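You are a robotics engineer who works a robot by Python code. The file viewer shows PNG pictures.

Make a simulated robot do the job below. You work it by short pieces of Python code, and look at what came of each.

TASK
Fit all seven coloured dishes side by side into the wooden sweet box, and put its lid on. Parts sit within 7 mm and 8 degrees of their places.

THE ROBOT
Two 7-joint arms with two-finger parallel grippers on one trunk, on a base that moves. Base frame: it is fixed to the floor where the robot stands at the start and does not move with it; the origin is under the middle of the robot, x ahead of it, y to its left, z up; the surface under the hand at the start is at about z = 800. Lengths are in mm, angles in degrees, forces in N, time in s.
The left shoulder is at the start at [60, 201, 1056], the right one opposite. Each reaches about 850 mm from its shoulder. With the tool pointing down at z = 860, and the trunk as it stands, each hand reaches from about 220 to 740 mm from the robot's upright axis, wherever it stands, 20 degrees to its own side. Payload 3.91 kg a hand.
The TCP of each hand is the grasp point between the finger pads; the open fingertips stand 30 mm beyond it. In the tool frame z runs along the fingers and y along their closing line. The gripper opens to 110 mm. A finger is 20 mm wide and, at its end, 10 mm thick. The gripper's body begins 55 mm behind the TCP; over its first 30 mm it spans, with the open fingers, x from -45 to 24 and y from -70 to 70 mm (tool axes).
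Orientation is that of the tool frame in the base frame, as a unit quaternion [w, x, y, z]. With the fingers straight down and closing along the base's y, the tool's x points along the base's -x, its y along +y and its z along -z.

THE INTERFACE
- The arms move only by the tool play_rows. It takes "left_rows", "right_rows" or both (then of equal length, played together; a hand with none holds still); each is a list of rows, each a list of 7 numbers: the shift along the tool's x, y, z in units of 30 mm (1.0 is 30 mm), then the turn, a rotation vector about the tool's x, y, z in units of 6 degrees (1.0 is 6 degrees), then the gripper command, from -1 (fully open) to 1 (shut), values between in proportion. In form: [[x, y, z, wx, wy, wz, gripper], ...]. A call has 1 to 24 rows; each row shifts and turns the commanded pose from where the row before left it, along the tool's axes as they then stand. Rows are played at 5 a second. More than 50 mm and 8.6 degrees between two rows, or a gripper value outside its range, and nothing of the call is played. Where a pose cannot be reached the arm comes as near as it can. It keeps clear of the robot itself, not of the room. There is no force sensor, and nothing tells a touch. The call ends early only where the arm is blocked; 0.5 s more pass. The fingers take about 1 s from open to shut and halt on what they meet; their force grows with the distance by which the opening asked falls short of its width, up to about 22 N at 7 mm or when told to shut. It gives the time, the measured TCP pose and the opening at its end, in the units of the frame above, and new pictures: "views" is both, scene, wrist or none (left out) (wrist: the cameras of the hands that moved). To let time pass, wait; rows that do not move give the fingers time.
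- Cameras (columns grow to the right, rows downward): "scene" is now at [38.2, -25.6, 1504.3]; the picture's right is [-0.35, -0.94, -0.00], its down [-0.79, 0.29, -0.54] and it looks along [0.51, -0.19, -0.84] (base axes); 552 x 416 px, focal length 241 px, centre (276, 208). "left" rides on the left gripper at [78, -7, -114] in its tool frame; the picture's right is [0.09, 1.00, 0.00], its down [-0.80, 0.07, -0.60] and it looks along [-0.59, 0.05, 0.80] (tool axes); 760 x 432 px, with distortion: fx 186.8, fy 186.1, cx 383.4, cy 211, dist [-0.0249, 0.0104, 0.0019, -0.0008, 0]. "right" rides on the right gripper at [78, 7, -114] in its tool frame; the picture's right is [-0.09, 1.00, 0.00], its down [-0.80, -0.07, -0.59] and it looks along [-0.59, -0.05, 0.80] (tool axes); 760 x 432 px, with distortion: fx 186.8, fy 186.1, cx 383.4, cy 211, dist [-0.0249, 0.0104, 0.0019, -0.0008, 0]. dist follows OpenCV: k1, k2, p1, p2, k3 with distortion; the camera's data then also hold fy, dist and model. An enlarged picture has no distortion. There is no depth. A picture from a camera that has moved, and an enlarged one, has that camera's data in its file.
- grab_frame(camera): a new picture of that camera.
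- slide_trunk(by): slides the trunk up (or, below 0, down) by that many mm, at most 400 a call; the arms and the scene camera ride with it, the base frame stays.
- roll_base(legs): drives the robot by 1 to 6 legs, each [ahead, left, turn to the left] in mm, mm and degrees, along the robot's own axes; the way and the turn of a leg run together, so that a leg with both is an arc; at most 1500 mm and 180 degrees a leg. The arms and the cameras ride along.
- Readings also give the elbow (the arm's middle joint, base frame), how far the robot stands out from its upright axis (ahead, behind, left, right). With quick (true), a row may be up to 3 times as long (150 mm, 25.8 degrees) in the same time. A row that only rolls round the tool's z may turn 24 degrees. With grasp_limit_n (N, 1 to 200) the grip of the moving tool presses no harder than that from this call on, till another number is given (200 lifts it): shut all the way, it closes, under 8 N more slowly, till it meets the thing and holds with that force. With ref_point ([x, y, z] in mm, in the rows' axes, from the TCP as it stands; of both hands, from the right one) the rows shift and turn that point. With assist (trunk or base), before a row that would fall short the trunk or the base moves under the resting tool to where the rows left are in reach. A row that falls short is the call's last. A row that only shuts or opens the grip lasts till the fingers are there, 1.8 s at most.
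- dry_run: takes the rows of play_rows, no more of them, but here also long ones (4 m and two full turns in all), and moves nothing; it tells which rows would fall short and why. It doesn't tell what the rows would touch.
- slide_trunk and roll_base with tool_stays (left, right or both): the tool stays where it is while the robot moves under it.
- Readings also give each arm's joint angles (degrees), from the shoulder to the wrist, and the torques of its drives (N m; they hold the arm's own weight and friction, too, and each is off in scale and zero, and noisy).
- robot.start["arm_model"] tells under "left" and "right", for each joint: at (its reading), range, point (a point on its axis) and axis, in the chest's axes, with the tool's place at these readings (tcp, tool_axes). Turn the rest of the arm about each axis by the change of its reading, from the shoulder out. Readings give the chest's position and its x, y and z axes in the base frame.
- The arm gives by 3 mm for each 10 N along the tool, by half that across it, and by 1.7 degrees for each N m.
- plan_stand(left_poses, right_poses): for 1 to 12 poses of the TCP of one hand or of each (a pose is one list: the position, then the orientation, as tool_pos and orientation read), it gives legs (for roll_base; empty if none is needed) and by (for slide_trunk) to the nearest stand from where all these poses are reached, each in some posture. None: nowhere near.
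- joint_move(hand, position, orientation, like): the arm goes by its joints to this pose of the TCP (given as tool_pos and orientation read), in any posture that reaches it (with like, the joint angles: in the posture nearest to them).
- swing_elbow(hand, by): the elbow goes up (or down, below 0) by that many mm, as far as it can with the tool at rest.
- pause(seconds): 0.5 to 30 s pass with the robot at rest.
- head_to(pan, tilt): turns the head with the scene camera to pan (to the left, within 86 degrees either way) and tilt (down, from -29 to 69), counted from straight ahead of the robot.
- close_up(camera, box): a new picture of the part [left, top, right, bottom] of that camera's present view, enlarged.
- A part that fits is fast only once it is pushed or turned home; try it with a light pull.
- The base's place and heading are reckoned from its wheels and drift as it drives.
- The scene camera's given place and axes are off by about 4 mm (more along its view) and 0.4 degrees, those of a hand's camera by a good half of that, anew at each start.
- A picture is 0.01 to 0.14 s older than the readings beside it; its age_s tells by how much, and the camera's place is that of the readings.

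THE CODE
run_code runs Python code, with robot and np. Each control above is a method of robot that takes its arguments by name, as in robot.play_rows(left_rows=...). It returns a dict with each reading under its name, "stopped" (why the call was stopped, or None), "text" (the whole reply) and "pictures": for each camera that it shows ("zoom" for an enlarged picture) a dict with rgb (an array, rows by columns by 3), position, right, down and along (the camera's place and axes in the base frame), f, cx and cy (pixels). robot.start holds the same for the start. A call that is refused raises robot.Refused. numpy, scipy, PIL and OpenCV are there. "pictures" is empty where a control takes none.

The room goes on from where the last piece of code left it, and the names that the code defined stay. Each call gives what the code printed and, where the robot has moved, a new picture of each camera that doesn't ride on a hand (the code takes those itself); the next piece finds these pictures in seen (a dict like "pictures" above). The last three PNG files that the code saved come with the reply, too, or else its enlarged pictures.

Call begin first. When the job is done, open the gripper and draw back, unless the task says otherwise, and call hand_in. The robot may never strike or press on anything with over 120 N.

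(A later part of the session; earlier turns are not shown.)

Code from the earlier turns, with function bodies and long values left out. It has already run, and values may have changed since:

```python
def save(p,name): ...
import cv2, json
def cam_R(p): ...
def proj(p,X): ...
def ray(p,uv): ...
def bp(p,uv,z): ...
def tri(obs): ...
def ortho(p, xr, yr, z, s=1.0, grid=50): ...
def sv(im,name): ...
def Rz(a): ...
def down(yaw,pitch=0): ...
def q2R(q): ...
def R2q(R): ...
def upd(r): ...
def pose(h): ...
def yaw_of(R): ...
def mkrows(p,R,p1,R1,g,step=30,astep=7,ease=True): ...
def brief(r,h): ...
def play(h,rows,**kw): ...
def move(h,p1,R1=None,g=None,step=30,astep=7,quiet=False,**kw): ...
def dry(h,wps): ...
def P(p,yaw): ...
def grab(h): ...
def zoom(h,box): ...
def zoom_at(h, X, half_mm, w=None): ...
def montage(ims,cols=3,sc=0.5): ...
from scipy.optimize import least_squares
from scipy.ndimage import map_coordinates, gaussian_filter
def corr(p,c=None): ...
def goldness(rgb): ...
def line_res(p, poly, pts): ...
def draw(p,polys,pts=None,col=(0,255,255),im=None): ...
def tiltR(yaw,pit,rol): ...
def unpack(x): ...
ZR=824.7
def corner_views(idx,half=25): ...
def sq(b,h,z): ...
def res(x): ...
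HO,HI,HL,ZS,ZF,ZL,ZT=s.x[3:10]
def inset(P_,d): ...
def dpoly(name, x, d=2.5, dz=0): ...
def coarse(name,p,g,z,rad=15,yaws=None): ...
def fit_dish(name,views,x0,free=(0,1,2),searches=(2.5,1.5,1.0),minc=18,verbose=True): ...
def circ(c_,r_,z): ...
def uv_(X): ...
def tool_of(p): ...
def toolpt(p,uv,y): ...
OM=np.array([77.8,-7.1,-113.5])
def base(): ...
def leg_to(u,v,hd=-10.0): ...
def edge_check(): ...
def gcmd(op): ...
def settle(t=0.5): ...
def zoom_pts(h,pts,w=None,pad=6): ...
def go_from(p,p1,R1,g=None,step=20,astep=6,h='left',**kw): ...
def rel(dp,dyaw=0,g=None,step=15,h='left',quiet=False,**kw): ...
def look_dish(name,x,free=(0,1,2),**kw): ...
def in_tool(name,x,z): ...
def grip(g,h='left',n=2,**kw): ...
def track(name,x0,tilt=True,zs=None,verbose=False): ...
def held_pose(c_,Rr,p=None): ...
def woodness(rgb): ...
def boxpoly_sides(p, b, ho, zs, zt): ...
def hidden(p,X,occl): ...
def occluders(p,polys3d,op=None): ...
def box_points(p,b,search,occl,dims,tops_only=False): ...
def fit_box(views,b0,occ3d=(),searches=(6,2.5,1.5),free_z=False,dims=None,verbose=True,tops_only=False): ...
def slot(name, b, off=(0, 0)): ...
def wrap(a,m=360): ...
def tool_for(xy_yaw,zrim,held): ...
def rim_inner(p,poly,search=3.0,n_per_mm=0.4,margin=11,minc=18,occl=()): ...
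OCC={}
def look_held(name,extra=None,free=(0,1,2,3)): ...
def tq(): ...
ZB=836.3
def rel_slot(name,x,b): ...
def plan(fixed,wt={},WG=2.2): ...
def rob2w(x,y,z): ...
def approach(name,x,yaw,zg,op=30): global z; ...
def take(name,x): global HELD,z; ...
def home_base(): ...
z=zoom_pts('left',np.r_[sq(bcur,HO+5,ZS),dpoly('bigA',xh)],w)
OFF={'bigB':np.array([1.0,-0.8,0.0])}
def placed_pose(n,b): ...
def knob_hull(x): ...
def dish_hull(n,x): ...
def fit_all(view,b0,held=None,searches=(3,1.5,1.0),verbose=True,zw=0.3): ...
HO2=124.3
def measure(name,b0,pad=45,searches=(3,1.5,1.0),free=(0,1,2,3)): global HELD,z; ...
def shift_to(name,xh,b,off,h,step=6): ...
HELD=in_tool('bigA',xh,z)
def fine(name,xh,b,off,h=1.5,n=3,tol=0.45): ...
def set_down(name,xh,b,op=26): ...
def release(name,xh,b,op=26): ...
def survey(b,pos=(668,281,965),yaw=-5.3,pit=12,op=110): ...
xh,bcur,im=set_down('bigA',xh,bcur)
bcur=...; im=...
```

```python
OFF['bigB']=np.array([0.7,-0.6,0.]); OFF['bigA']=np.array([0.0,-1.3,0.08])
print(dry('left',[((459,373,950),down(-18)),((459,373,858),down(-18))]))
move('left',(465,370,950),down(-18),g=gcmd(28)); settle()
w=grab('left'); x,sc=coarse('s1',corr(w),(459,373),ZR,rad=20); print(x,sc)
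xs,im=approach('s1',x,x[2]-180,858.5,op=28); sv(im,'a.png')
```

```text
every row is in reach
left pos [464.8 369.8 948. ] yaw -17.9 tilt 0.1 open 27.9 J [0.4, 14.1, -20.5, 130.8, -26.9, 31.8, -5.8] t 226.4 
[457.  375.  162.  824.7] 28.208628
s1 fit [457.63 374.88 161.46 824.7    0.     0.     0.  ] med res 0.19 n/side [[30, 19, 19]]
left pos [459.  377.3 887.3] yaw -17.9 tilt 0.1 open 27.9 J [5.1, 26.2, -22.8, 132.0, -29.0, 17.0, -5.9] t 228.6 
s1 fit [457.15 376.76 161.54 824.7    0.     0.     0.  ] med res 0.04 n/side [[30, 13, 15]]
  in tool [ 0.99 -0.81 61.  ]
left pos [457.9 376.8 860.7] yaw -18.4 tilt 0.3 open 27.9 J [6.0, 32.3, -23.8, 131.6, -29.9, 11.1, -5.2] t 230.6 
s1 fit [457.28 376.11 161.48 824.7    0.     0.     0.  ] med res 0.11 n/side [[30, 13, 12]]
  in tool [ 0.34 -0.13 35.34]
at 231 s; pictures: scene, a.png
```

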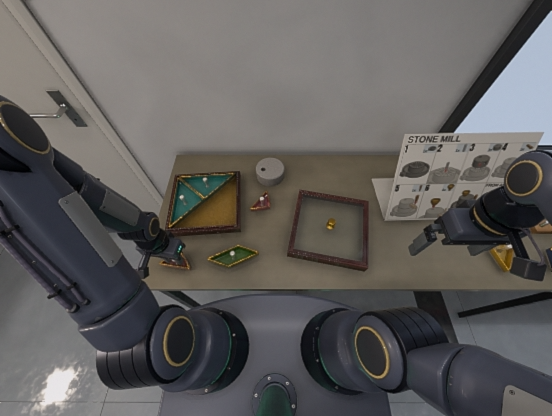

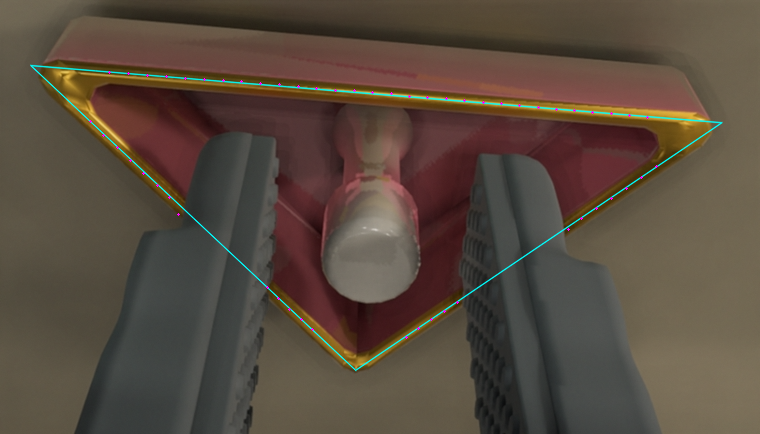

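```python
def rim_auto(p,poly,search=3.0,**kw):
    tmp=id(p) not in OCC
    if tmp: OCC[id(p)]=occluders(p,[])
    out=rim_inner(p,poly,search=search,**kw)
    if tmp: del OCC[id(p)]
    return out
rim_points=rim_auto
rel((0,0,-2.3),step=2); settle()
xs,im2,ok=take('s1',xs); sv(im2,'a.png'); print(ok)
```

```text
left pos [458.  377.1 857.9] yaw -18.4 tilt 0.3 open 27.9 J [6.0, 32.8, -24.0, 131.7, -30.0, 10.4, -5.2] t 232.2 
left pos [457.  376.5 858.4] yaw -18.3 tilt 0.2 open 12.9 J [6.0, 32.9, -24.2, 131.8, -30.0, 9.9, -5.1] t 233.5 
opening 12.8
s1 fit [457.34 375.99 161.6  826.07   0.     0.     0.  ] med res 0.06 n/side [[30, 8, 6]]
  in tool [ 0.04 -0.27 31.56]
left pos [458.5 376.3 862.3] yaw -18.3 tilt 0.2 open 12.8 J [5.8, 32.0, -23.9, 131.8, -29.9, 11.0, -5.2] t 236.5 
s1 world [457.89 374.64 161.61 831.04   0.     0.  ] tool [457.98 374.84 862.52] in tool [ 0.12 -0.18 31.48] tilt in tool [-0.17 -0.07]
left pos [457.2 375.8 872.3] yaw -18.3 tilt 0.2 open 12.8 J [5.5, 29.6, -23.6, 132.1, -29.7, 13.2, -5.6] t 238.4 
s1 world [457.58 376.03 161.5  839.43   0.     0.  ] tool [457.73 376.25 870.85] in tool [ 0.14 -0.2  31.41] tilt in tool [-0.12 -0.11]
True
at 239 s; pictures: scene, a.png
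```

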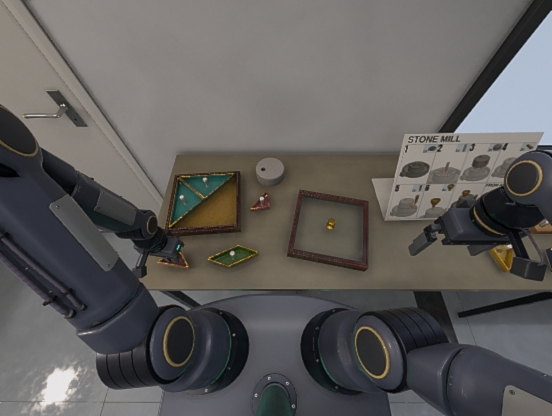

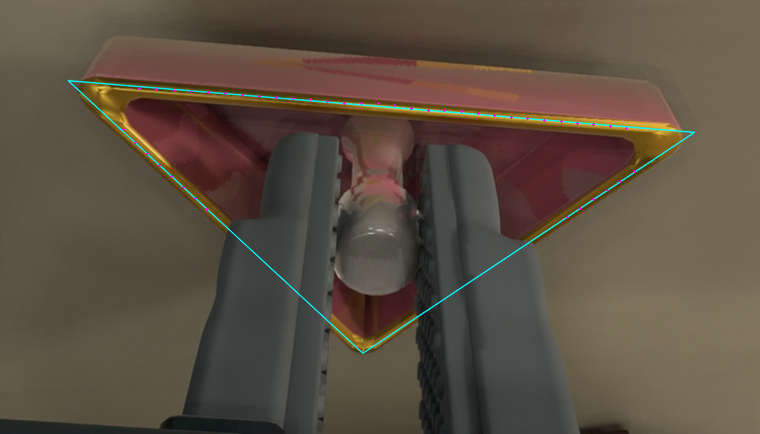

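```python
rel((0,0,65),step=20)
tp,tR=tool_for(slot('s1',bcur,(-3,8)),ZB+65,HELD); print(tp,yaw_of(tR))
move('left',tp,tR,step=20); settle()
xh,bcur,im1=measure('s1',bcur,pad=70,searches=(5,3,1.5,1))
shift_to('s1',xh,bcur,(-3,8),32,step=10)
xh,bcur,im=measure('s1',bcur,pad=70); sv(im1,'a.png'); sv(im,'b.png')
```

```text
left pos [457.1 376.7 937.9] yaw -18.3 tilt 0.2 open 12.8 J [2.2, 15.0, -21.4, 132.1, -27.7, 28.6, -7.5] t 240.8 
[586.33 336.43 932.71] -5.082996575915074
left pos [584.9 335.6 932. ] yaw -5.2 tilt 0.3 open 12.8 J [-1.7, 31.7, -17.5, 107.8, -17.0, 38.1, 4.6] t 243.2 
s1 fit [586.3  334.73 174.69 899.24   0.     0.     0.  ] med res 0.11 n/side [[30, 7, 5]]
  in tool [-0.27 -0.41 32.7 ] was [ 0.14 -0.2  31.41]
assembly [670.73 279.29  -5.36  -0.71] med res 0.06 [0, 51, 0, 32] {'bigB': [0, 1, 0], 'bigA': [9, 2, 0]}
  offset from slot [-3.42  8.28  0.05] height 63.7
left pos [586.5 337.  900.5] yaw -5.2 tilt 0.3 open 12.8 J [0.0, 36.2, -17.5, 108.1, -17.1, 33.0, 4.6] t 245.3 
s1 fit [586.01 336.75 174.74 868.12   0.     0.     0.  ] med res 0.11 n/side [[30, 7, 5]]
  in tool [-0.31 -0.36 32.86] was [-0.27 -0.41 32.7 ]
assembly [695.68 278.22  -5.47  -0.28] med res 0.15 [0, 36, 0, 34] {'bigB': [0, 0, 0], 'bigA': [19, 0, 0]}
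  offset from slot [22.08  7.78  0.21] height 32.1
at 246 s; pictures: scene, a.png, b.png
```

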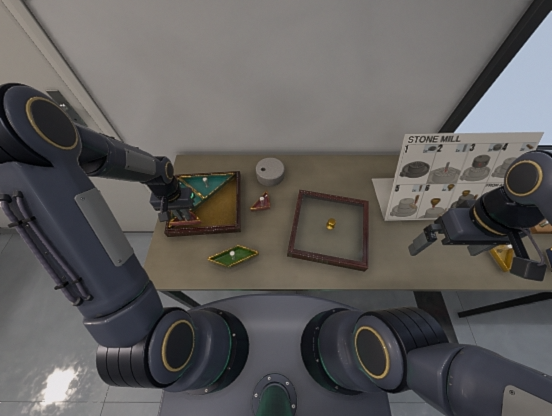

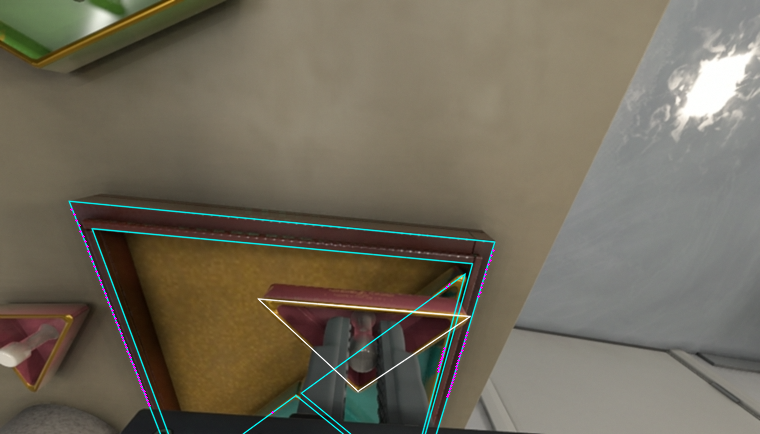

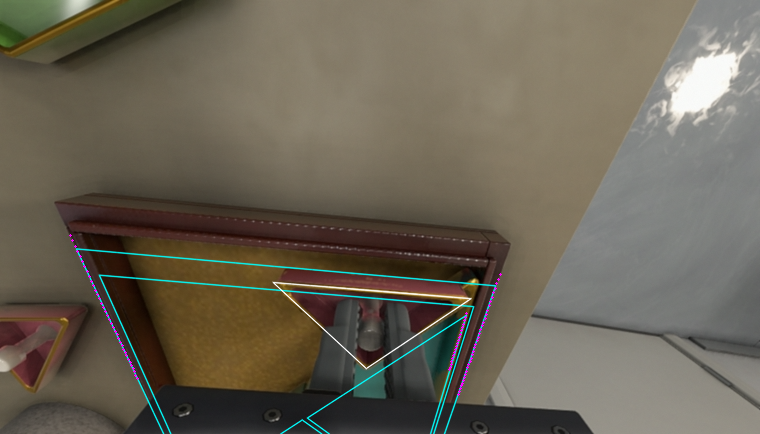

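```python
def lip_points(p,b,search,occl):
    if 'gold' not in p: p['gold']=gaussian_filter(goldness(p['rgb']),0.6)
    g=p['gold']; Hh,Ww=g.shape; out=[]; Q=sq(b,HI+0.3,ZL-0.3+b[3])
    for i in range(4):
        a,c_=Q[i],Q[(i+1)%4]; L=np.linalg.norm(c_-a); t=(c_-a)/L; n=np.array([t[1],-t[0],0])
        if (p['position']-a)@n<25: continue
        for s_ in np.arange(15,L-14,2.5):
            X=a+t*s_; u0=proj(p,X)[0]
            if not(6<u0[0]<Ww-6 and 6<u0[1]<Hh-6) or hidden(p,X,occl) or hidden(p,X-3*n,occl): continue
            d=proj(p,X+t)[0]-u0; d/=np.linalg.norm(d); nn=np.array([-d[1],d[0]]); sc=(proj(p,X-n)[0]-u0)@nn
            if sc<0: nn=-nn; sc=-sc
            ks=np.arange(-search*sc-2,search*sc+2,0.25)
            pr=np.mean([map_coordinates(g,[u0[1]+nn[1]*ks+d[1]*o,u0[0]+nn[0]*ks+d[0]*o],order=1,mode='nearest') for o in(-2,-1,0,1,2)],0)
            gr=pr[8:]-pr[:-8]
            if gr.max()<10: continue
            out.append((i,u0+nn*ks[gr.argmax()+4]))
    return out
def rob(e,s_=0.2): return np.sign(e)*np.sqrt(2*s_*s_*(np.sqrt(1+(e/s_)**2)-1))
def fit_all(view,b0,held=None,searches=(3,1.5,1.0),verbose=True,zw=0.5,pw=0.3):
    p=view if view.get('corrected') else corr(view); x=np.r_[b0[:3],0.]
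    o3=[] if held is None else [dish_hull(*held)]
    occ=occluders(p,o3)
    dm=lambda x:(HO2,ZS+x[3],ZT+x[3])
    for srch in searches:
        OCC.clear(); OCC[id(p)]=occ+[cv2.convexHull(proj(p,knob_hull(placed_pose(n,x))).astype(np.float32)) for n in OFF]
        PB=box_points(p,x,srch,occ,dm(x),tops_only=True)
        PL=lip_points(p,x,srch,occ+[cv2.convexHull(proj(p,dish_hull(n,placed_pose(n,x))).astype(np.float32)) for n in OFF])
        PD={n:rim_inner(p,dpoly(n,placed_pose(n,x)),search=min(srch,2.5)) for n in OFF}
        OCC.clear()
        def res(y):
            e=list(0.6*line_res(p,sq(y,HO2,ZS+y[3]),PB))+list(0.6*line_res(p,sq(y,HI+0.3,ZL-0.3+y[3]),PL))
            for n in OFF: e+=list(line_res(p,dpoly(n,placed_pose(n,y)),PD[n]))
            return np.r_[rob(np.array(e)),y[3]*zw,(y[:2]-b0[:2])*pw,(y[2]-b0[2])*1.0]
        s=least_squares(res,x); x=s.x
    sd=np.sqrt(np.diag(np.linalg.inv(s.jac.T@s.jac)))*0.3
    if verbose: print('assembly',x,'sd',sd,'med res %.2f'%np.median(abs(s.fun)),np.bincount([q[0] for q in PB],minlength=4).tolist(),'lip',len(PL),{n:np.bincount([q[0] for q in PD[n]],minlength=3).tolist() for n in OFF})
    polys=[sq(x,HO2,ZS+x[3]),sq(x,HI,ZL+x[3])]+[dpoly(n,placed_pose(n,x)) for n in OFF]
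    im=draw(p,polys,PB+PL+[q for n in OFF for q in PD[n]])
    if held is not None: im=draw(p,[dpoly(*held)],col=(255,255,255),im=im)
    return x,im
def measure(name,b0,pad=45,searches=(3,1.5,1.0),free=(0,1,2,3)):
    global z,HELD
    w=grab('left'); xh=held_pose(*HELD,p=w)
    z1=zoom_pts('left',dpoly(name,xh,d=-6),w)
    xh,_=fit_dish(name,[z1],xh,free=free,searches=(2,1.2,1))
    h2=in_tool(name,xh,z1); print('  in tool',h2[0],'was',HELD[0]); HELD=h2
    pts=np.r_[dpoly(name,xh,d=-8),dpoly(name,np.r_[slot(name,b0),ZB],d=-20),circ(slot(name,b0),pad+50,ZB)]
    uv=proj(corr(w),pts); l,t=np.maximum(uv.min(0),0); r_,b_=np.minimum(uv.max(0),[760,240])
    z=zoom('left',[l,t,r_,b_])
    xh=held_pose(*HELD,p=z)
    b,im=fit_all(z,b0,(name,xh),searches=searches)
    print('  offset from slot',rel_slot(name,xh,b),'height %.1f'%(xh[3]-ZB-b[3]))
    return xh,b,im
bcur=np.array([671.2,279.8,-5.25,0])
xh,bcur,im=measure('s1',bcur,pad=70); sv(im,'b.png')
```

```text
s1 fit [585.44 336.83 174.66 869.68   0.     0.     0.  ] med res 0.10 n/side [[30, 8, 6]]
  in tool [ 0.26 -0.33 31.3 ] was [-0.31 -0.36 32.86]
assembly [671.33 280.84  -5.24  -0.32] sd [0.08 0.09 0.07 0.1 ] med res 0.09 [0, 41, 0, 38] lip 66 {'bigB': [0, 0, 0], 'bigA': [19, 0, 0]}
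  offset from slot [-2.02  7.7  -0.09] height 33.7
at 246 s; pictures: b.png
```

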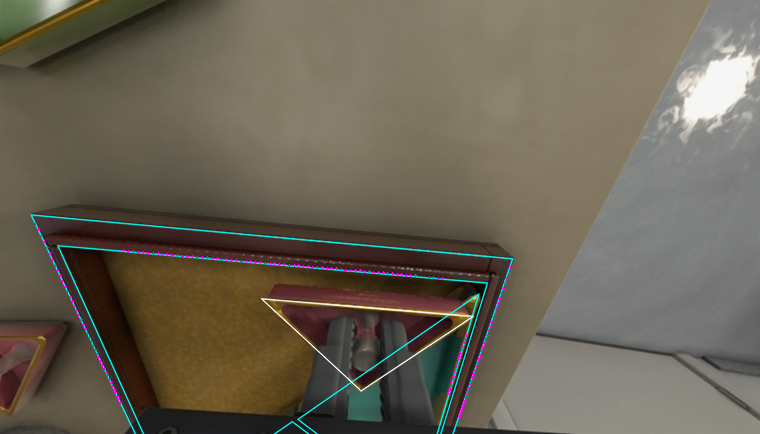

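```python
def set_depth(d):
    global HELD
    c_,Rr=HELD; cam=OM; v=c_-cam; c2=cam+v*(d-cam[2])/v[2]; HELD=(c2,Rr)
set_depth(32.6); FR=(0,1,2,6)
xh,bcur,im=measure('s1',bcur,pad=70,free=FR)
shift_to('s1',xh,bcur,(-3,7),18,step=6); tq()
xh,bcur,im=measure('s1',bcur,pad=70,free=FR)
shift_to('s1',xh,bcur,(-2,5),2.5,step=6); tq()
xh,bcur,im=measure('s1',bcur,pad=70,free=FR); sv(im,'b.png')
print(plan({k:v[:2] for k,v in OFF.items()},wt={'med':1.6,'sq':1.2}))
```

```text
s1 fit [586.21 336.81 174.68 868.38   0.     0.    -0.16] med res 0.10 n/side [[31, 8, 6]]
  in tool [-0.51 -0.28 32.6 ] was [-0.44 -0.27 32.6 ]
assembly [671.34 280.81  -5.25  -0.31] sd [0.07 0.09 0.06 0.1 ] med res 0.09 [0, 41, 0, 38] lip 69 {'bigB': [0, 0, 0], 'bigA': [19, 0, 0]}
  offset from slot [-2.78  7.62 -0.07] height 32.4
left pos [585.6 337.2 886.2] yaw -5.2 tilt 0.3 open 12.8 J [0.8, 38.3, -17.5, 108.0, -17.1, 30.8, 4.6] t 247.3 
   torques [-6.43, -14.98, -0.41, -2.06, -0.16, -0.16, -0.09]
s1 fit [586.16 336.46 174.73 852.48   0.     0.    -0.22] med res 0.08 n/side [[31, 8, 6]]
  in tool [-0.54 -0.17 32.6 ] was [-0.51 -0.28 32.6 ]
assembly [671.48 280.09  -5.4   -1.97] sd [0.13 0.16 0.12 0.1 ] med res 0.10 [0, 35, 0, 36] lip 31 {'bigB': [0, 0, 0], 'bigA': [23, 0, 0]}
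  offset from slot [-2.42  7.5   0.13] height 18.1
left pos [586.4 339.1 869.7] yaw -5.2 tilt 0.3 open 12.8 J [2.0, 40.6, -17.4, 107.7, -17.1, 28.5, 4.3] t 249.3 
   torques [-6.64, -15.9, -0.31, -1.56, -0.12, -0.13, -0.05]
s1 fit [584.92 339.41 174.98 837.5    0.     0.    -0.21] med res 0.04 n/side [[31, 7, 6]]
  in tool [-0.54 -0.07 32.6 ] was [-0.54 -0.17 32.6 ]
assembly [669.52 280.08  -5.17   0.38] sd [0.26 0.27 0.09 0.54] med res 0.14 [0, 0, 0, 30] lip 30 {'bigB': [0, 0, 0], 'bigA': [21, 5, 0]}
  offset from slot [-3.06  4.13  0.15] height 0.8
(np.float64(1.447857935657191), {'bigA': array([ 0. , -1.3]), 'bigB': array([ 0.7, -0.6]), 'med': array([-0.08, -0.08]), 'sq': array([-0.33, -0.8 ]), 's1': array([ 0.11, -1.02]), 's2': array([0.03, 0.16]), 'par': array([-0.7 ,  0.15])})
at 250 s; pictures: scene, b.png
```

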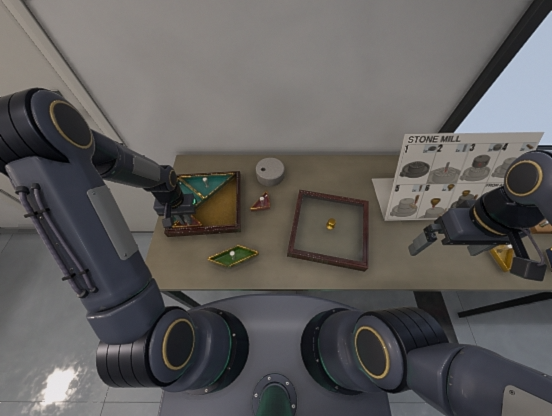

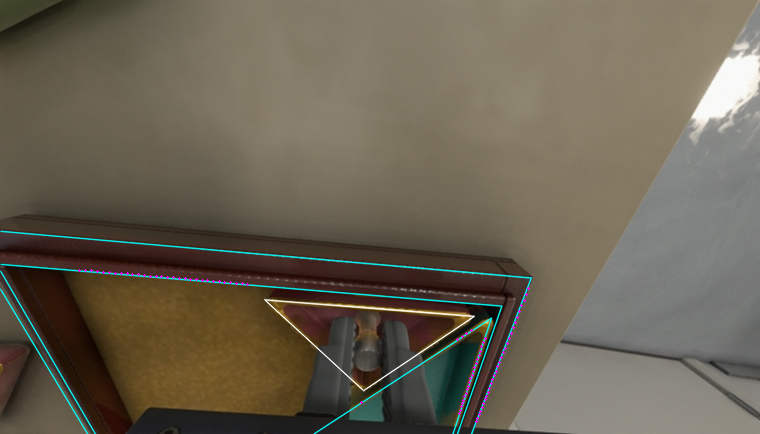

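```python
bref=np.array([671.0,280.2,-5.25,0])
shift_to('s1',xh,np.r_[bcur[:3],0],(0.0,-1.5),1.5,step=3); tq()
xh,bcur,im=measure('s1',bref,pad=110,free=FR); sv(im,'b.png')
zz=zoom_pts('left',dpoly('s1',xh,d=-10)); p=corr(zz)
sv(draw(p,[dpoly('s1',xh),dpoly('bigA',placed_pose('bigA',bcur)),sq(bcur,HI,ZL+bcur[3])]),'a.png')
```

```text
left pos [582.8 345.5 870.6] yaw -5.2 tilt 0.2 open 12.8 J [3.0, 40.0, -17.4, 108.1, -17.2, 28.4, 3.4] t 251.4 
   torques [-6.24, -15.58, -0.19, -1.68, -0.15, -0.19, -0.02]
s1 fit [584.67 344.5  174.73 838.58   0.     0.    -0.18] med res 0.04 n/side [[31, 7, 6]]
  in tool [-0.55 -0.09 32.6 ] was [-0.54 -0.07 32.6 ]
assembly [671.41 278.6   -5.31   0.57] sd [0.28 0.3  0.15 0.54] med res 0.11 [0, 0, 0, 30] lip 31 {'bigB': [0, 0, 0], 'bigA': [16, 0, 0]}
  offset from slot [-0.2  -1.98  0.04] height 1.7
at 252 s; pictures: scene, b.png, a.png
```

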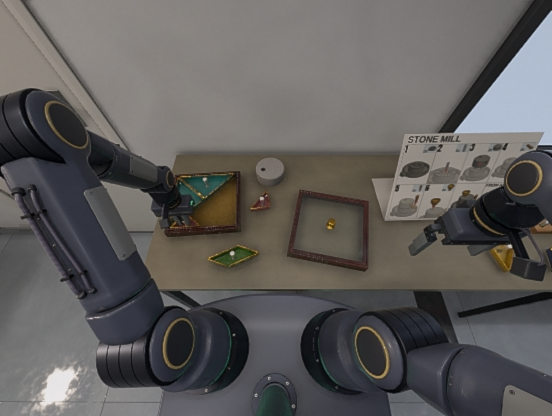

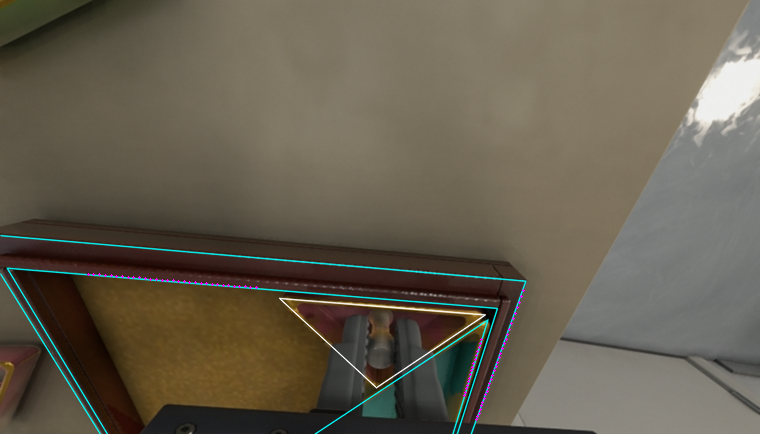

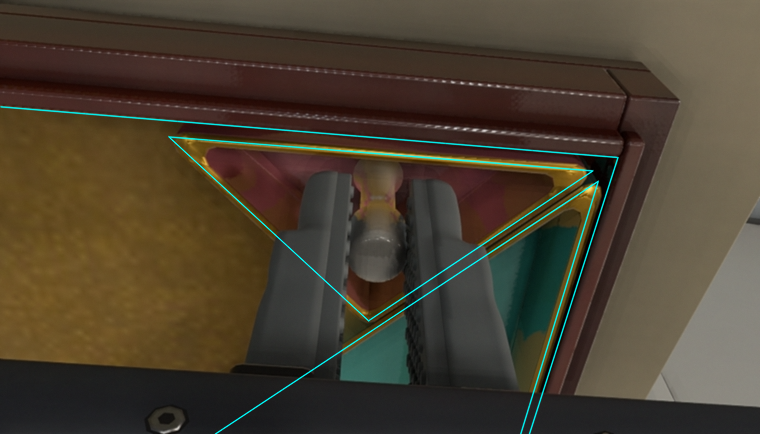

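```python
rel((0,0,-2.6),step=2); settle(); tq()
xh,bcur,im=measure('s1',bref,pad=110,free=FR)
if abs(xh[3]-ZB)<1.5:
    release('s1',xh,bcur,op=22)
    bcur,out,im,zs1=survey(bref,pos=(660,281,960),pit=15); sv(im,'a.png'); save(zs1,'b.png')
```

```text
left pos [584.2 344.8 870.5] yaw -5.2 tilt 0.1 open 12.8 J [3.0, 40.2, -17.4, 108.0, -17.2, 28.3, 3.4] t 253.0 
   torques [-5.79, -13.49, -0.42, -1.32, -0.11, -0.27, -0.08]
s1 fit [584.83 345.27 174.87 837.91   0.     0.    -0.18] med res 0.05 n/side [[31, 7, 6]]
  in tool [-0.53 -0.08 32.6 ] was [-0.55 -0.09 32.6 ]
assembly [671.82 279.52  -5.31   0.77] sd [0.28 0.31 0.15 0.54] med res 0.13 [0, 0, 0, 29] lip 31 {'bigB': [0, 0, 0], 'bigA': [16, 0, 0]}
  offset from slot [ 0.04 -1.82  0.18] height 0.8
at 254 s; pictures: scene, 447_zoom.png, 448_zoom.png
```

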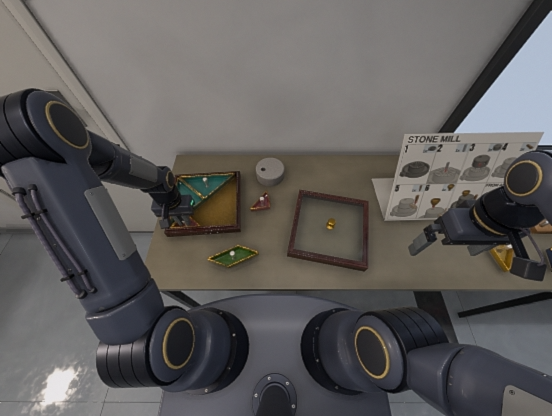

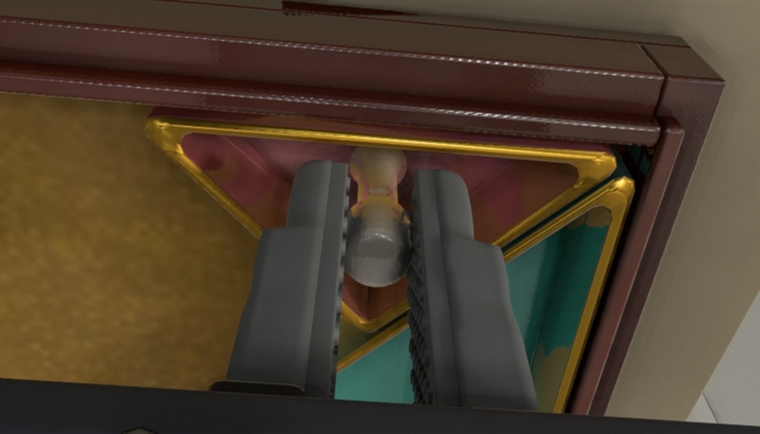

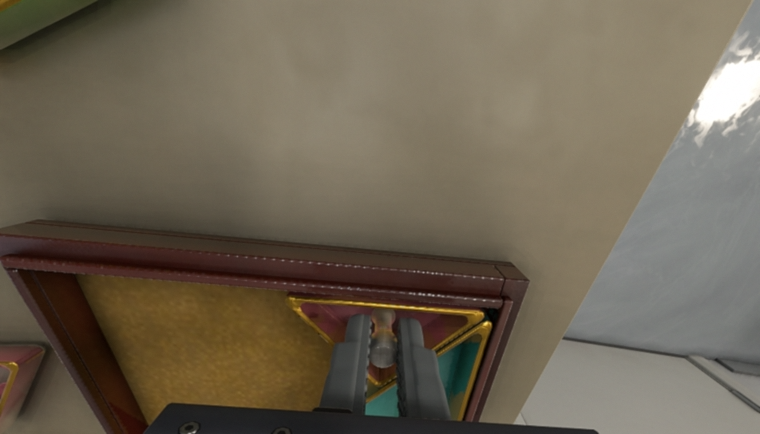

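```python
rel((0,0,1.2),step=2)
release('s1',xh,bcur,op=22)
bcur,out,im,zs1=survey(bref,pos=(660,281,960),pit=15); sv(im,'a.png'); save(zs1,'b.png')
```

```text
left pos [584.2 344.8 870.5] yaw -5.2 tilt 0.1 open 12.8 J [3.0, 40.1, -17.4, 108.0, -17.2, 28.3, 3.4] t 253.9 
left pos [583.2 345.  869.4] yaw -5.2 tilt 0.1 open 21.6 J [3.0, 40.2, -17.4, 108.0, -17.2, 28.3, 3.4] t 254.7 
left pos [583.9 345.6 918.7] yaw -5.2 tilt 0.1 open 21.6 J [0.3, 32.9, -17.5, 108.4, -17.2, 35.8, 3.4] t 257.3 
left pos [658.7 280.4 960.3] yaw -5.3 tilt 15.0 open 109.9 J [-4.0, 47.1, -13.3, 76.5, -11.0, 70.9, 5.6] t 259.0 
assembly [671.37 280.13  -5.3    0.55] sd [0.04 0.04 0.02 0.1 ] med res 0.21 [81, 35, 0, 36] lip 0 {'bigB': [35, 35, 0], 'bigA': [34, 50, 37], 's1': [30, 19, 19]}
   bigB [ 0.55 -0.58 -0.08] was [ 0.7 -0.6  0. ]
   bigA [ 0.18 -1.49  0.18] was [ 0.   -1.3   0.08]
   s1 [-0.56 -1.09 -0.09] was [ 0.04 -1.82  0.18]
at 259 s; pictures: scene, a.png, b.png
```

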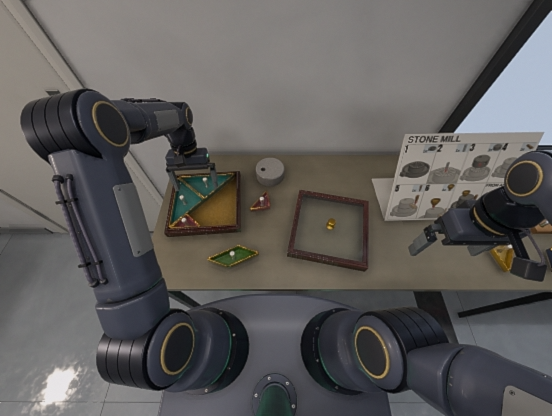

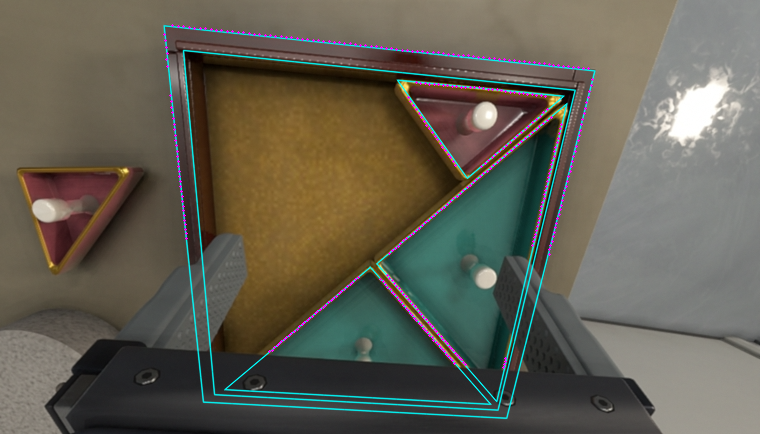

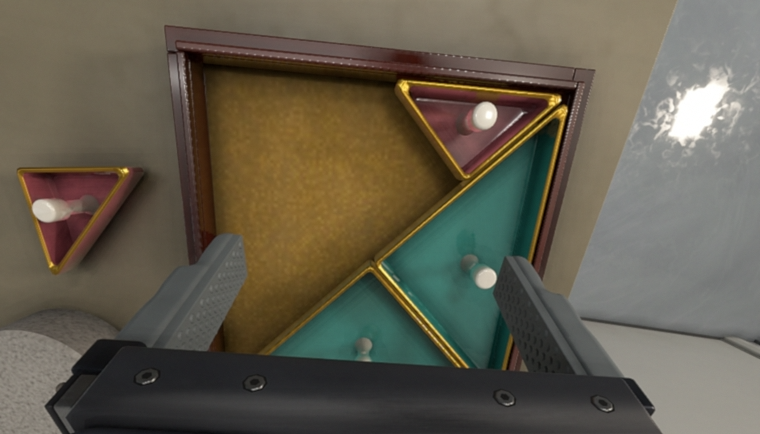

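```python
OFF['bigB']=np.array([0.6,-0.6,-0.03]); OFF['bigA']=np.array([0.1,-1.4,0.12]); OFF['s1']=np.array([-0.55,-1.1,-0.05])
print(dry('left',[((447,196,950),down(-74)),((447,196,858),down(-74))]))
move('left',(452,196,950),down(-74),g=gcmd(28)); settle()
w=grab('left'); x,sc=coarse('par',corr(w),(447,196),ZR,rad=20,yaws=np.arange(80,130,1.5)); print(x,sc)
xp,im=approach('par',x,x[2]-180,857,op=28); sv(im,'a.png')
```

```text
every row is in reach
left pos [451.6 196.  952.2] yaw -74.3 tilt 0.3 open 27.7 J [-17.3, 25.7, -0.8, 129.8, -33.8, 35.5, -18.5] t 262.7 
[445.  196.  105.5 824.7] 17.986084
par fit [445.41 195.52 105.76 824.7    0.     0.     0.  ] med res 0.19 n/side [[15, 32, 19, 18]]
left pos [447.5 198.7 886.8] yaw -74.3 tilt 0.1 open 27.7 J [-20.6, 38.3, -9.3, 131.6, -43.5, 20.3, -9.4] t 265.0 
par fit [447.19 196.95 105.93 824.7    0.     0.     0.  ] med res 0.14 n/side [[16, 25, 19, 6]]
  in tool [ 0.04 -0.52 62.87]
left pos [446.3 197.4 856. ] yaw -74.8 tilt 0.1 open 27.7 J [-23.0, 45.6, -14.3, 130.9, -47.0, 12.9, -6.1] t 267.1 
par fit [446.56 197.79 105.71 824.7    0.     0.     0.  ] med res 0.08 n/side [[9, 20, 19, 1]]
  in tool [ 1.03 -0.28 31.42]
at 268 s; pictures: scene, a.png
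```

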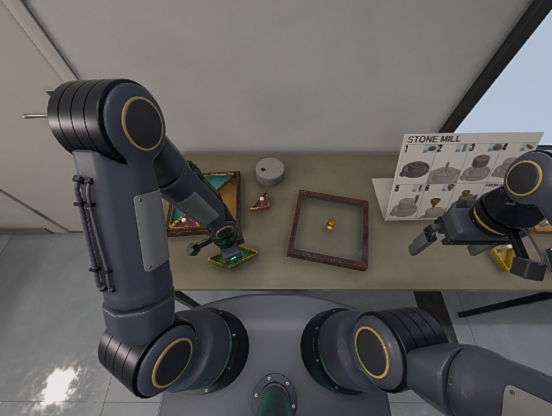

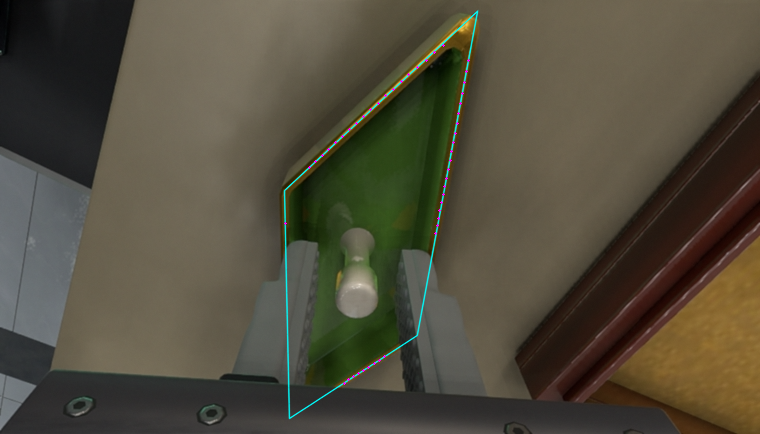

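```python
_rim_inner0=rim_inner
FEATS={'par':lambda f:1.5*(f[...,0]-f[...,1])+0.3*(f[...,0]-f[...,2])}
def kind(poly):
    Ls=np.linalg.norm(poly-np.roll(poly,-1,0),axis=1)
    if len(poly)==4: return 'par' if Ls.max()>1.2*Ls.min() else 'sq'
    return 'med' if 130<Ls.max()<165 else 'other'
def rim_inner(p,poly,**kw):
    k=kind(poly)
    if k not in FEATS: return _rim_inner0(p,poly,**kw)
    if 'gold' not in p: p['gold']=gaussian_filter(goldness(p['rgb']),0.6)
    g0=p['gold']
    if 'f_'+k not in p: p['f_'+k]=gaussian_filter(FEATS[k](p['rgb'].astype(float)),0.6)
    p['gold']=p['f_'+k]
    try: return _rim_inner0(p,poly,**kw)
    finally: p['gold']=g0
xp,z,im=look_dish('par',xp,free=(0,1,2,6)); print(in_tool('par',xp,z)[0]); xp[6]=0
xp,im2,ok=take('par',xp); sv(montage([im,im2],2,1),'a.png'); print(ok)
```

```text
par fit [446.49 197.41 105.57 824.7    0.     0.     0.03] med res 0.04 n/side [[9, 20, 19, 1]]
[ 0.68 -0.45 31.42]
left pos [447.1 197.2 856.3] yaw -74.8 tilt 0.3 open 12.8 J [-23.0, 45.5, -14.1, 130.9, -46.8, 13.3, -6.1] t 268.6 
opening 12.8
par fit [446.26 196.68 105.56 824.23   0.     0.     0.  ] med res 0.05 n/side [[5, 23, 19, 5]]
  in tool [ 0.83 -0.26 32.05]
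left pos [447.1 196.8 859. ] yaw -74.8 tilt 0.2 open 12.8 J [-22.6, 44.6, -13.6, 130.9, -46.6, 14.0, -6.5] t 271.2 
par world [447.1  196.95 105.53 827.56   0.     0.  ] tool [447.57 196.04 859.61] in tool [ 0.93 -0.22 32.06] tilt in tool [0.14 0.  ]
left pos [446.6 197.1 870.2] yaw -74.8 tilt 0.2 open 12.8 J [-21.7, 42.1, -11.8, 131.3, -45.5, 16.6, -7.8] t 273.2 
par world [447.15 197.51 105.66 838.49   0.     0.  ] tool [447.56 196.6  870.45] in tool [ 0.88 -0.24 31.95] tilt in tool [0.2  0.15]
True
at 274 s; pictures: scene, a.png
```

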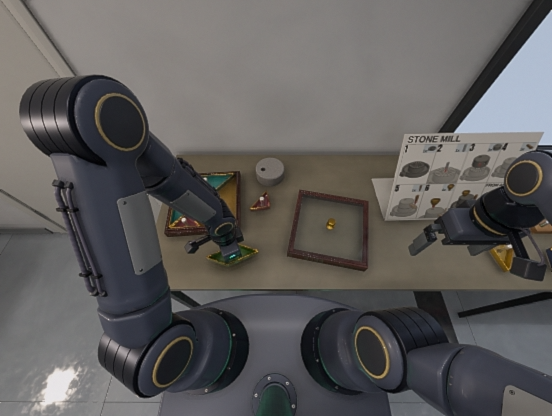

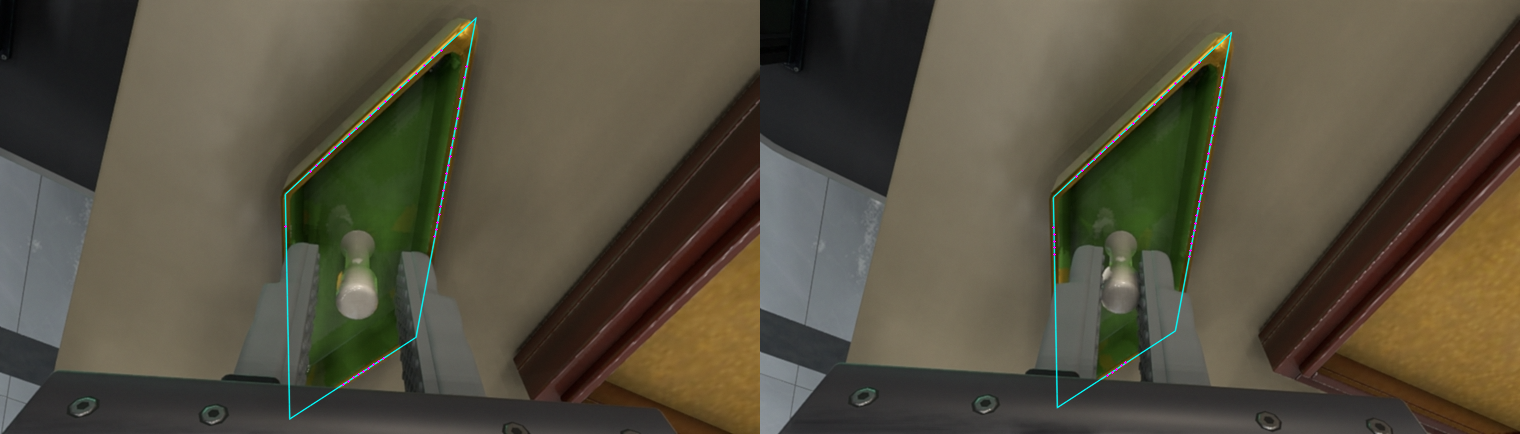

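```python
rel((0,0,72),step=20)
tp,tR=tool_for(slot('par',bcur,(8,-3)),ZB+70,HELD); print(tp,yaw_of(tR))
print(dry('left',[(tp,tR),(tp-[0,0,70],tR)]))
move('left',tp,tR,step=20,astep=5); settle()
xh,bcur,im1=measure('par',bref,pad=90,free=FR)
shift_to('par',xh,bcur,(8,-3),32,step=10)
xh,bcur,im=measure('par',bref,pad=90,free=FR); sv(im1,'a.png'); sv(im,'b.png')
```

```text
left pos [446.9 197.3 942.7] yaw -74.8 tilt 0.2 open 12.8 J [-17.8, 26.8, -1.7, 131.3, -35.7, 33.0, -16.9] t 275.6 
[684.56 198.4  938.25] -5.652674297409044
every row is in reach
left pos [685.  198.8 937.1] yaw -6.0 tilt 0.5 open 12.8 J [-11.5, 49.3, -12.2, 81.4, -13.1, 51.8, 15.4] t 279.5 
par fit [683.89 199.48 174.48 905.56   0.     0.     0.08] med res 0.04 n/side [[4, 23, 19, 5]]
  in tool [ 1.09 -0.43 31.96] was [ 0.88 -0.24 31.95]
assembly [672.18 280.36  -5.28  -0.76] sd [0.05 0.04 0.03 0.07] med res 0.15 [0, 55, 39, 59] lip 0 {'bigB': [50, 14, 39], 'bigA': [64, 45, 50], 's1': [23, 19, 14]}
  offset from slot [ 8.71 -3.94 -0.24] height 70.0
left pos [686.5 198.6 899.2] yaw -5.4 tilt 0.5 open 12.8 J [-10.2, 53.5, -12.4, 81.4, -13.1, 47.4, 15.9] t 281.6 
par fit [683.44 196.4  174.94 867.78   0.     0.     0.09] med res 0.05 n/side [[4, 23, 19, 5]]
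  in tool [ 1.11 -0.42 31.96] was [ 1.09 -0.43 31.96]
assembly [671.52 278.66  -5.26  -0.58] sd [0.06 0.05 0.03 0.08] med res 0.10 [0, 51, 0, 0] lip 0 {'bigB': [48, 18, 0], 'bigA': [46, 34, 50], 's1': [0, 19, 4]}
  offset from slot [ 8.4  -2.58  0.2 ] height 32.1
at 282 s; pictures: scene, a.png, b.png
```

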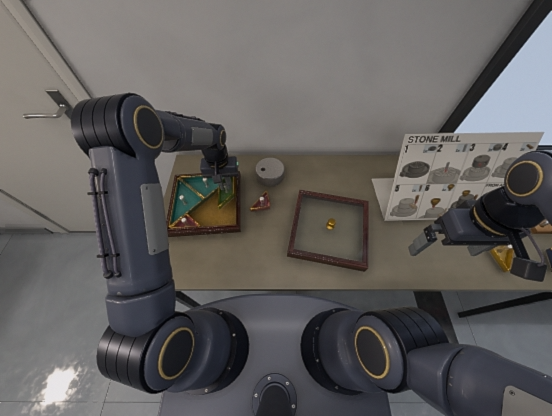

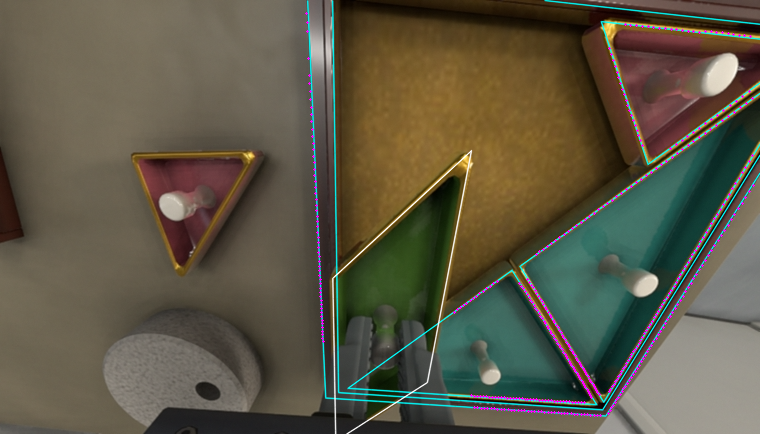

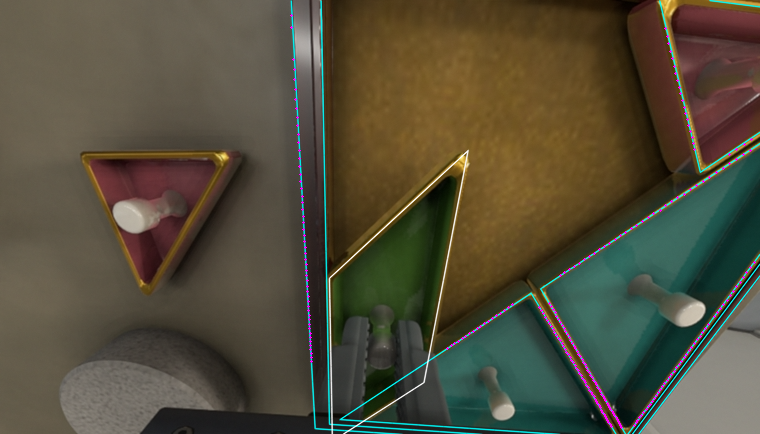

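```python
shift_to('par',xh,bcur,(7,-2.5),18,step=6); tq()
xh,bcur,im=measure('par',bref,pad=90,free=FR)
shift_to('par',xh,bcur,(5,-1.5),3,step=6); tq()
xh,bcur,im=measure('par',bref,pad=90,free=FR)
def fine(name,xh,b,off,h=2,n=3,tol=0.45,pad=90):
    im=None
    for k in range(n):
        e=rel_slot(name,xh,b); 
        if k and np.hypot(*(e[:2]-off[:2]))<tol and abs(e[2])<0.4: break
        shift_to(name,xh,b,off,h,step=3); tq(); xh,b,im=measure(name,bref,pad=pad,free=FR)
    return xh,b,im
xh,bcur,im=fine('par',xh,bcur,np.array([-1.8,0.8])); sv(im,'b.png')
save(zoom_pts('left',dpoly('par',xh,d=-10)),'a.png')
```

```text
left pos [686.5 196.8 885.8] yaw -5.4 tilt 0.5 open 12.8 J [-9.6, 55.3, -12.4, 80.9, -13.1, 46.0, 15.8] t 283.6 
   torques [-8.38, -20.24, 0.1, -2.93, -0.08, -0.11, -0.08]
par fit [684.93 196.3  174.86 854.45   0.     0.     0.03] med res 0.04 n/side [[4, 22, 19, 4]]
  in tool [ 0.96 -0.43 31.96] was [ 1.11 -0.42 31.96]
assembly [671.8  278.54  -5.36   0.2 ] sd [0.06 0.05 0.03 0.08] med res 0.09 [0, 50, 0, 0] lip 0 {'bigB': [42, 18, 0], 'bigA': [30, 30, 43], 's1': [0, 19, 0]}
  offset from slot [ 7.05 -2.75  0.22] height 17.9
left pos [688.7 196.9 870.7] yaw -6.0 tilt 0.5 open 12.8 J [-9.0, 57.3, -12.3, 80.0, -13.2, 44.8, 15.4] t 285.5 
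   torques [-8.39, -21.18, -0.03, -3.16, -0.14, -0.12, -0.06]
par fit [687.27 194.85 174.54 839.43   0.     0.     0.11] med res 0.05 n/side [[4, 23, 19, 5]]
  in tool [ 1.08 -0.32 31.96] was [ 0.96 -0.43 31.96]
assembly [672.04 278.26  -5.23  -0.36] sd [0.07 0.05 0.04 0.08] med res 0.09 [0, 49, 0, 0] lip 0 {'bigB': [37, 18, 0], 'bigA': [22, 25, 38], 's1': [0, 11, 0]}
  offset from slot [ 5.03 -1.73 -0.23] height 3.5
left pos [696.3 193.8 869.3] yaw -5.4 tilt 0.4 open 12.8 J [-9.0, 58.4, -12.2, 77.9, -12.9, 45.9, 15.8] t 287.5 
   torques [-8.97, -20.12, 0.36, -3.04, -0.05, -0.27, -0.06]
par fit [695.09 192.95 174.93 838.15   0.     0.     0.12] med res 0.04 n/side [[4, 23, 19, 5]]
  in tool [ 1.13 -0.38 31.96] was [ 1.08 -0.32 31.96]
assembly [673.01 279.86  -5.3    0.02] sd [0.08 0.06 0.05 0.09] med res 0.07 [0, 47, 0, 0] lip 0 {'bigB': [39, 21, 0], 'bigA': [22, 23, 40], 's1': [0, 0, 0]}
  offset from slot [-2.21  1.09  0.23] height 1.8
left pos [695.5 193.1 868.3] yaw -5.4 tilt 0.4 open 12.8 J [-8.9, 58.4, -12.2, 77.9, -12.9, 45.9, 15.7] t 288.6 
   torques [-8.79, -20.76, 0.16, -3.08, -0.16, -0.11, -0.02]
par fit [694.86 192.8  175.04 835.87   0.     0.     0.12] med res 0.05 n/side [[4, 23, 19, 5]]
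  in tool [ 1.1  -0.32 31.96] was [ 1.13 -0.38 31.96]
assembly [672.73 279.02  -5.29  -1.99] sd [0.08 0.06 0.05 0.1 ] med res 0.09 [0, 48, 0, 0] lip 0 {'bigB': [39, 20, 0], 'bigA': [22, 23, 40], 's1': [0, 0, 0]}
  offset from slot [-2.19  0.41  0.33] height 1.6
left pos [695.7 194.2 870. ] yaw -6.1 tilt 0.3 open 12.8 J [-9.0, 58.2, -12.1, 78.2, -13.1, 45.7, 15.3] t 289.7 
   torques [-9.01, -20.67, 0.36, -2.93, -0.14, -0.25, -0.06]
par fit [694.13 192.33 174.36 838.38   0.     0.     0.09] med res 0.04 n/side [[4, 23, 19, 5]]
  in tool [ 1.   -0.38 31.96] was [ 1.1  -0.32 31.96]
assembly [672.1  278.97  -5.27  -0.34] sd [0.08 0.06 0.05 0.09] med res 0.09 [0, 47, 0, 0] lip 0 {'bigB': [40, 21, 0], 'bigA': [23, 23, 42], 's1': [0, 0, 0]}
  offset from slot [-2.09  0.85 -0.37] height 2.4
at 290 s; pictures: scene, b.png, a.png
```

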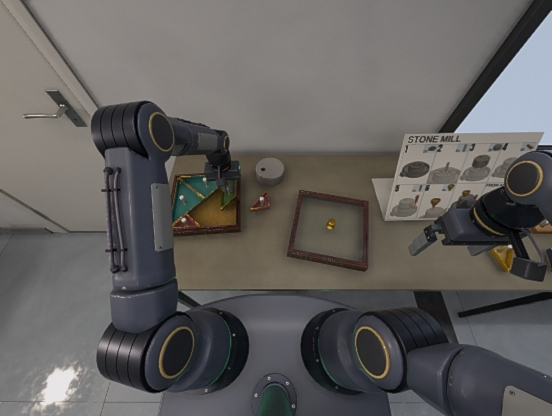

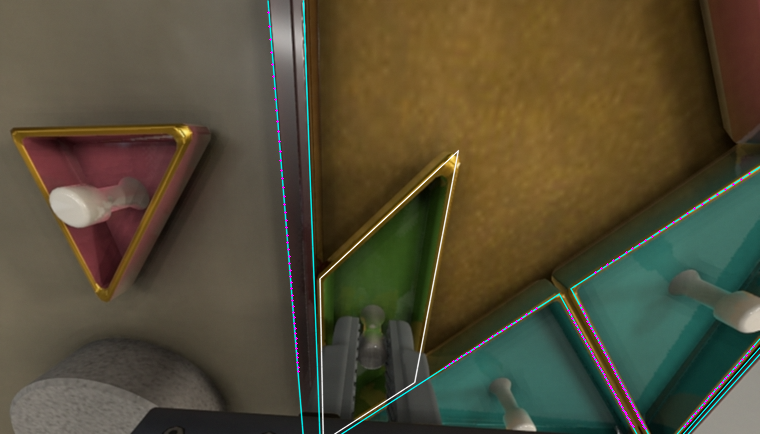

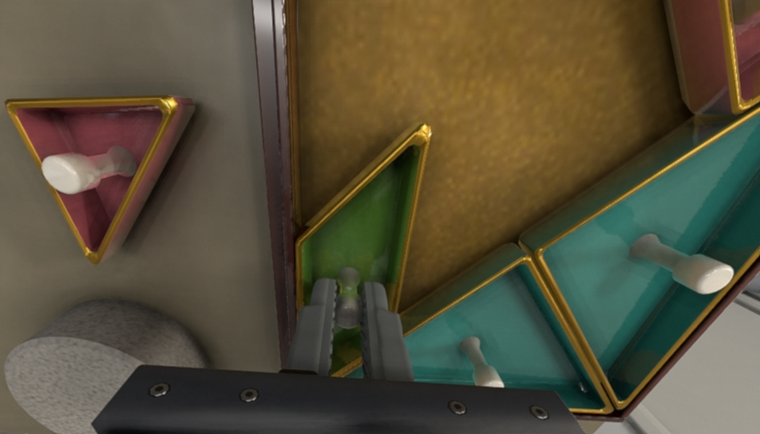

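```python
def put(name,xh,b,op=22,pad=90):
    h=xh[3]-ZB-b[3]
    rel((0,0,-h-0.7),step=2); settle(); tq()
    xh,b,im=measure(name,bref,pad=pad,free=FR)
    if abs(xh[3]-ZB-b[3])<1.3:
        release(name,xh,b,op=op); return xh,b,True
    return xh,b,False
xh,bcur,ok=put('par',xh,bcur)
if ok:
    bcur,out,im,zs1=survey(bref,pos=(690,270,975),pit=12); sv(im,'a.png'); save(zs1,'b.png')
```

```text
left pos [694.3 193.7 868.4] yaw -6.2 tilt 0.2 open 12.8 J [-9.0, 58.6, -12.2, 77.9, -13.2, 45.8, 15.4] t 291.2 
   torques [-8.65, -18.57, 0.5, -2.57, 0.0, -0.55, -0.1]
par fit [693.56 191.9  174.32 836.15   0.     0.     0.11] med res 0.05 n/side [[4, 23, 19, 5]]
  in tool [ 1.12 -0.36 31.96] was [ 1.   -0.38 31.96]
assembly [671.84 278.45  -5.25  -1.11] sd [0.08 0.06 0.04 0.09] med res 0.07 [0, 47, 0, 0] lip 0 {'bigB': [40, 21, 0], 'bigA': [22, 23, 41], 's1': [0, 0, 0]}
  offset from slot [-1.76  0.79 -0.42] height 1.0
left pos [695.9 193.3 866.6] yaw -6.3 tilt 0.2 open 21.9 J [-9.0, 58.8, -12.2, 77.9, -13.2, 45.7, 15.4] t 292.5 
left pos [695.  193.2 917.1] yaw -6.1 tilt 0.3 open 21.9 J [-10.8, 53.1, -12.2, 78.4, -13.0, 51.1, 15.2] t 294.9 
left pos [691.2 270.5 975.3] yaw -5.3 tilt 12.1 open 110.2 J [-4.0, 48.8, -11.9, 69.7, -11.1, 73.2, 5.9] t 296.8 
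assembly [671.36 279.8   -5.36  -0.35] sd [0.03 0.03 0.01 0.07] med res 0.24 [81, 43, 79, 50] lip 0 {'bigB': [50, 50, 75], 'bigA': [46, 50, 47], 's1': [28, 19, 19], 'par': [19, 32, 19, 3]}
   bigB [ 0.37 -0.63  0.  ] was [ 0.6  -0.6  -0.03]
   bigA [-0.16 -1.54  0.21] was [ 0.1  -1.4   0.12]
   s1 [-0.67 -1.16 -0.03] was [-0.55 -1.1  -0.05]
   par [-2.29  1.13 -0.5 ] was [-1.76  0.79 -0.42]
at 297 s; pictures: scene, a.png, b.png
```

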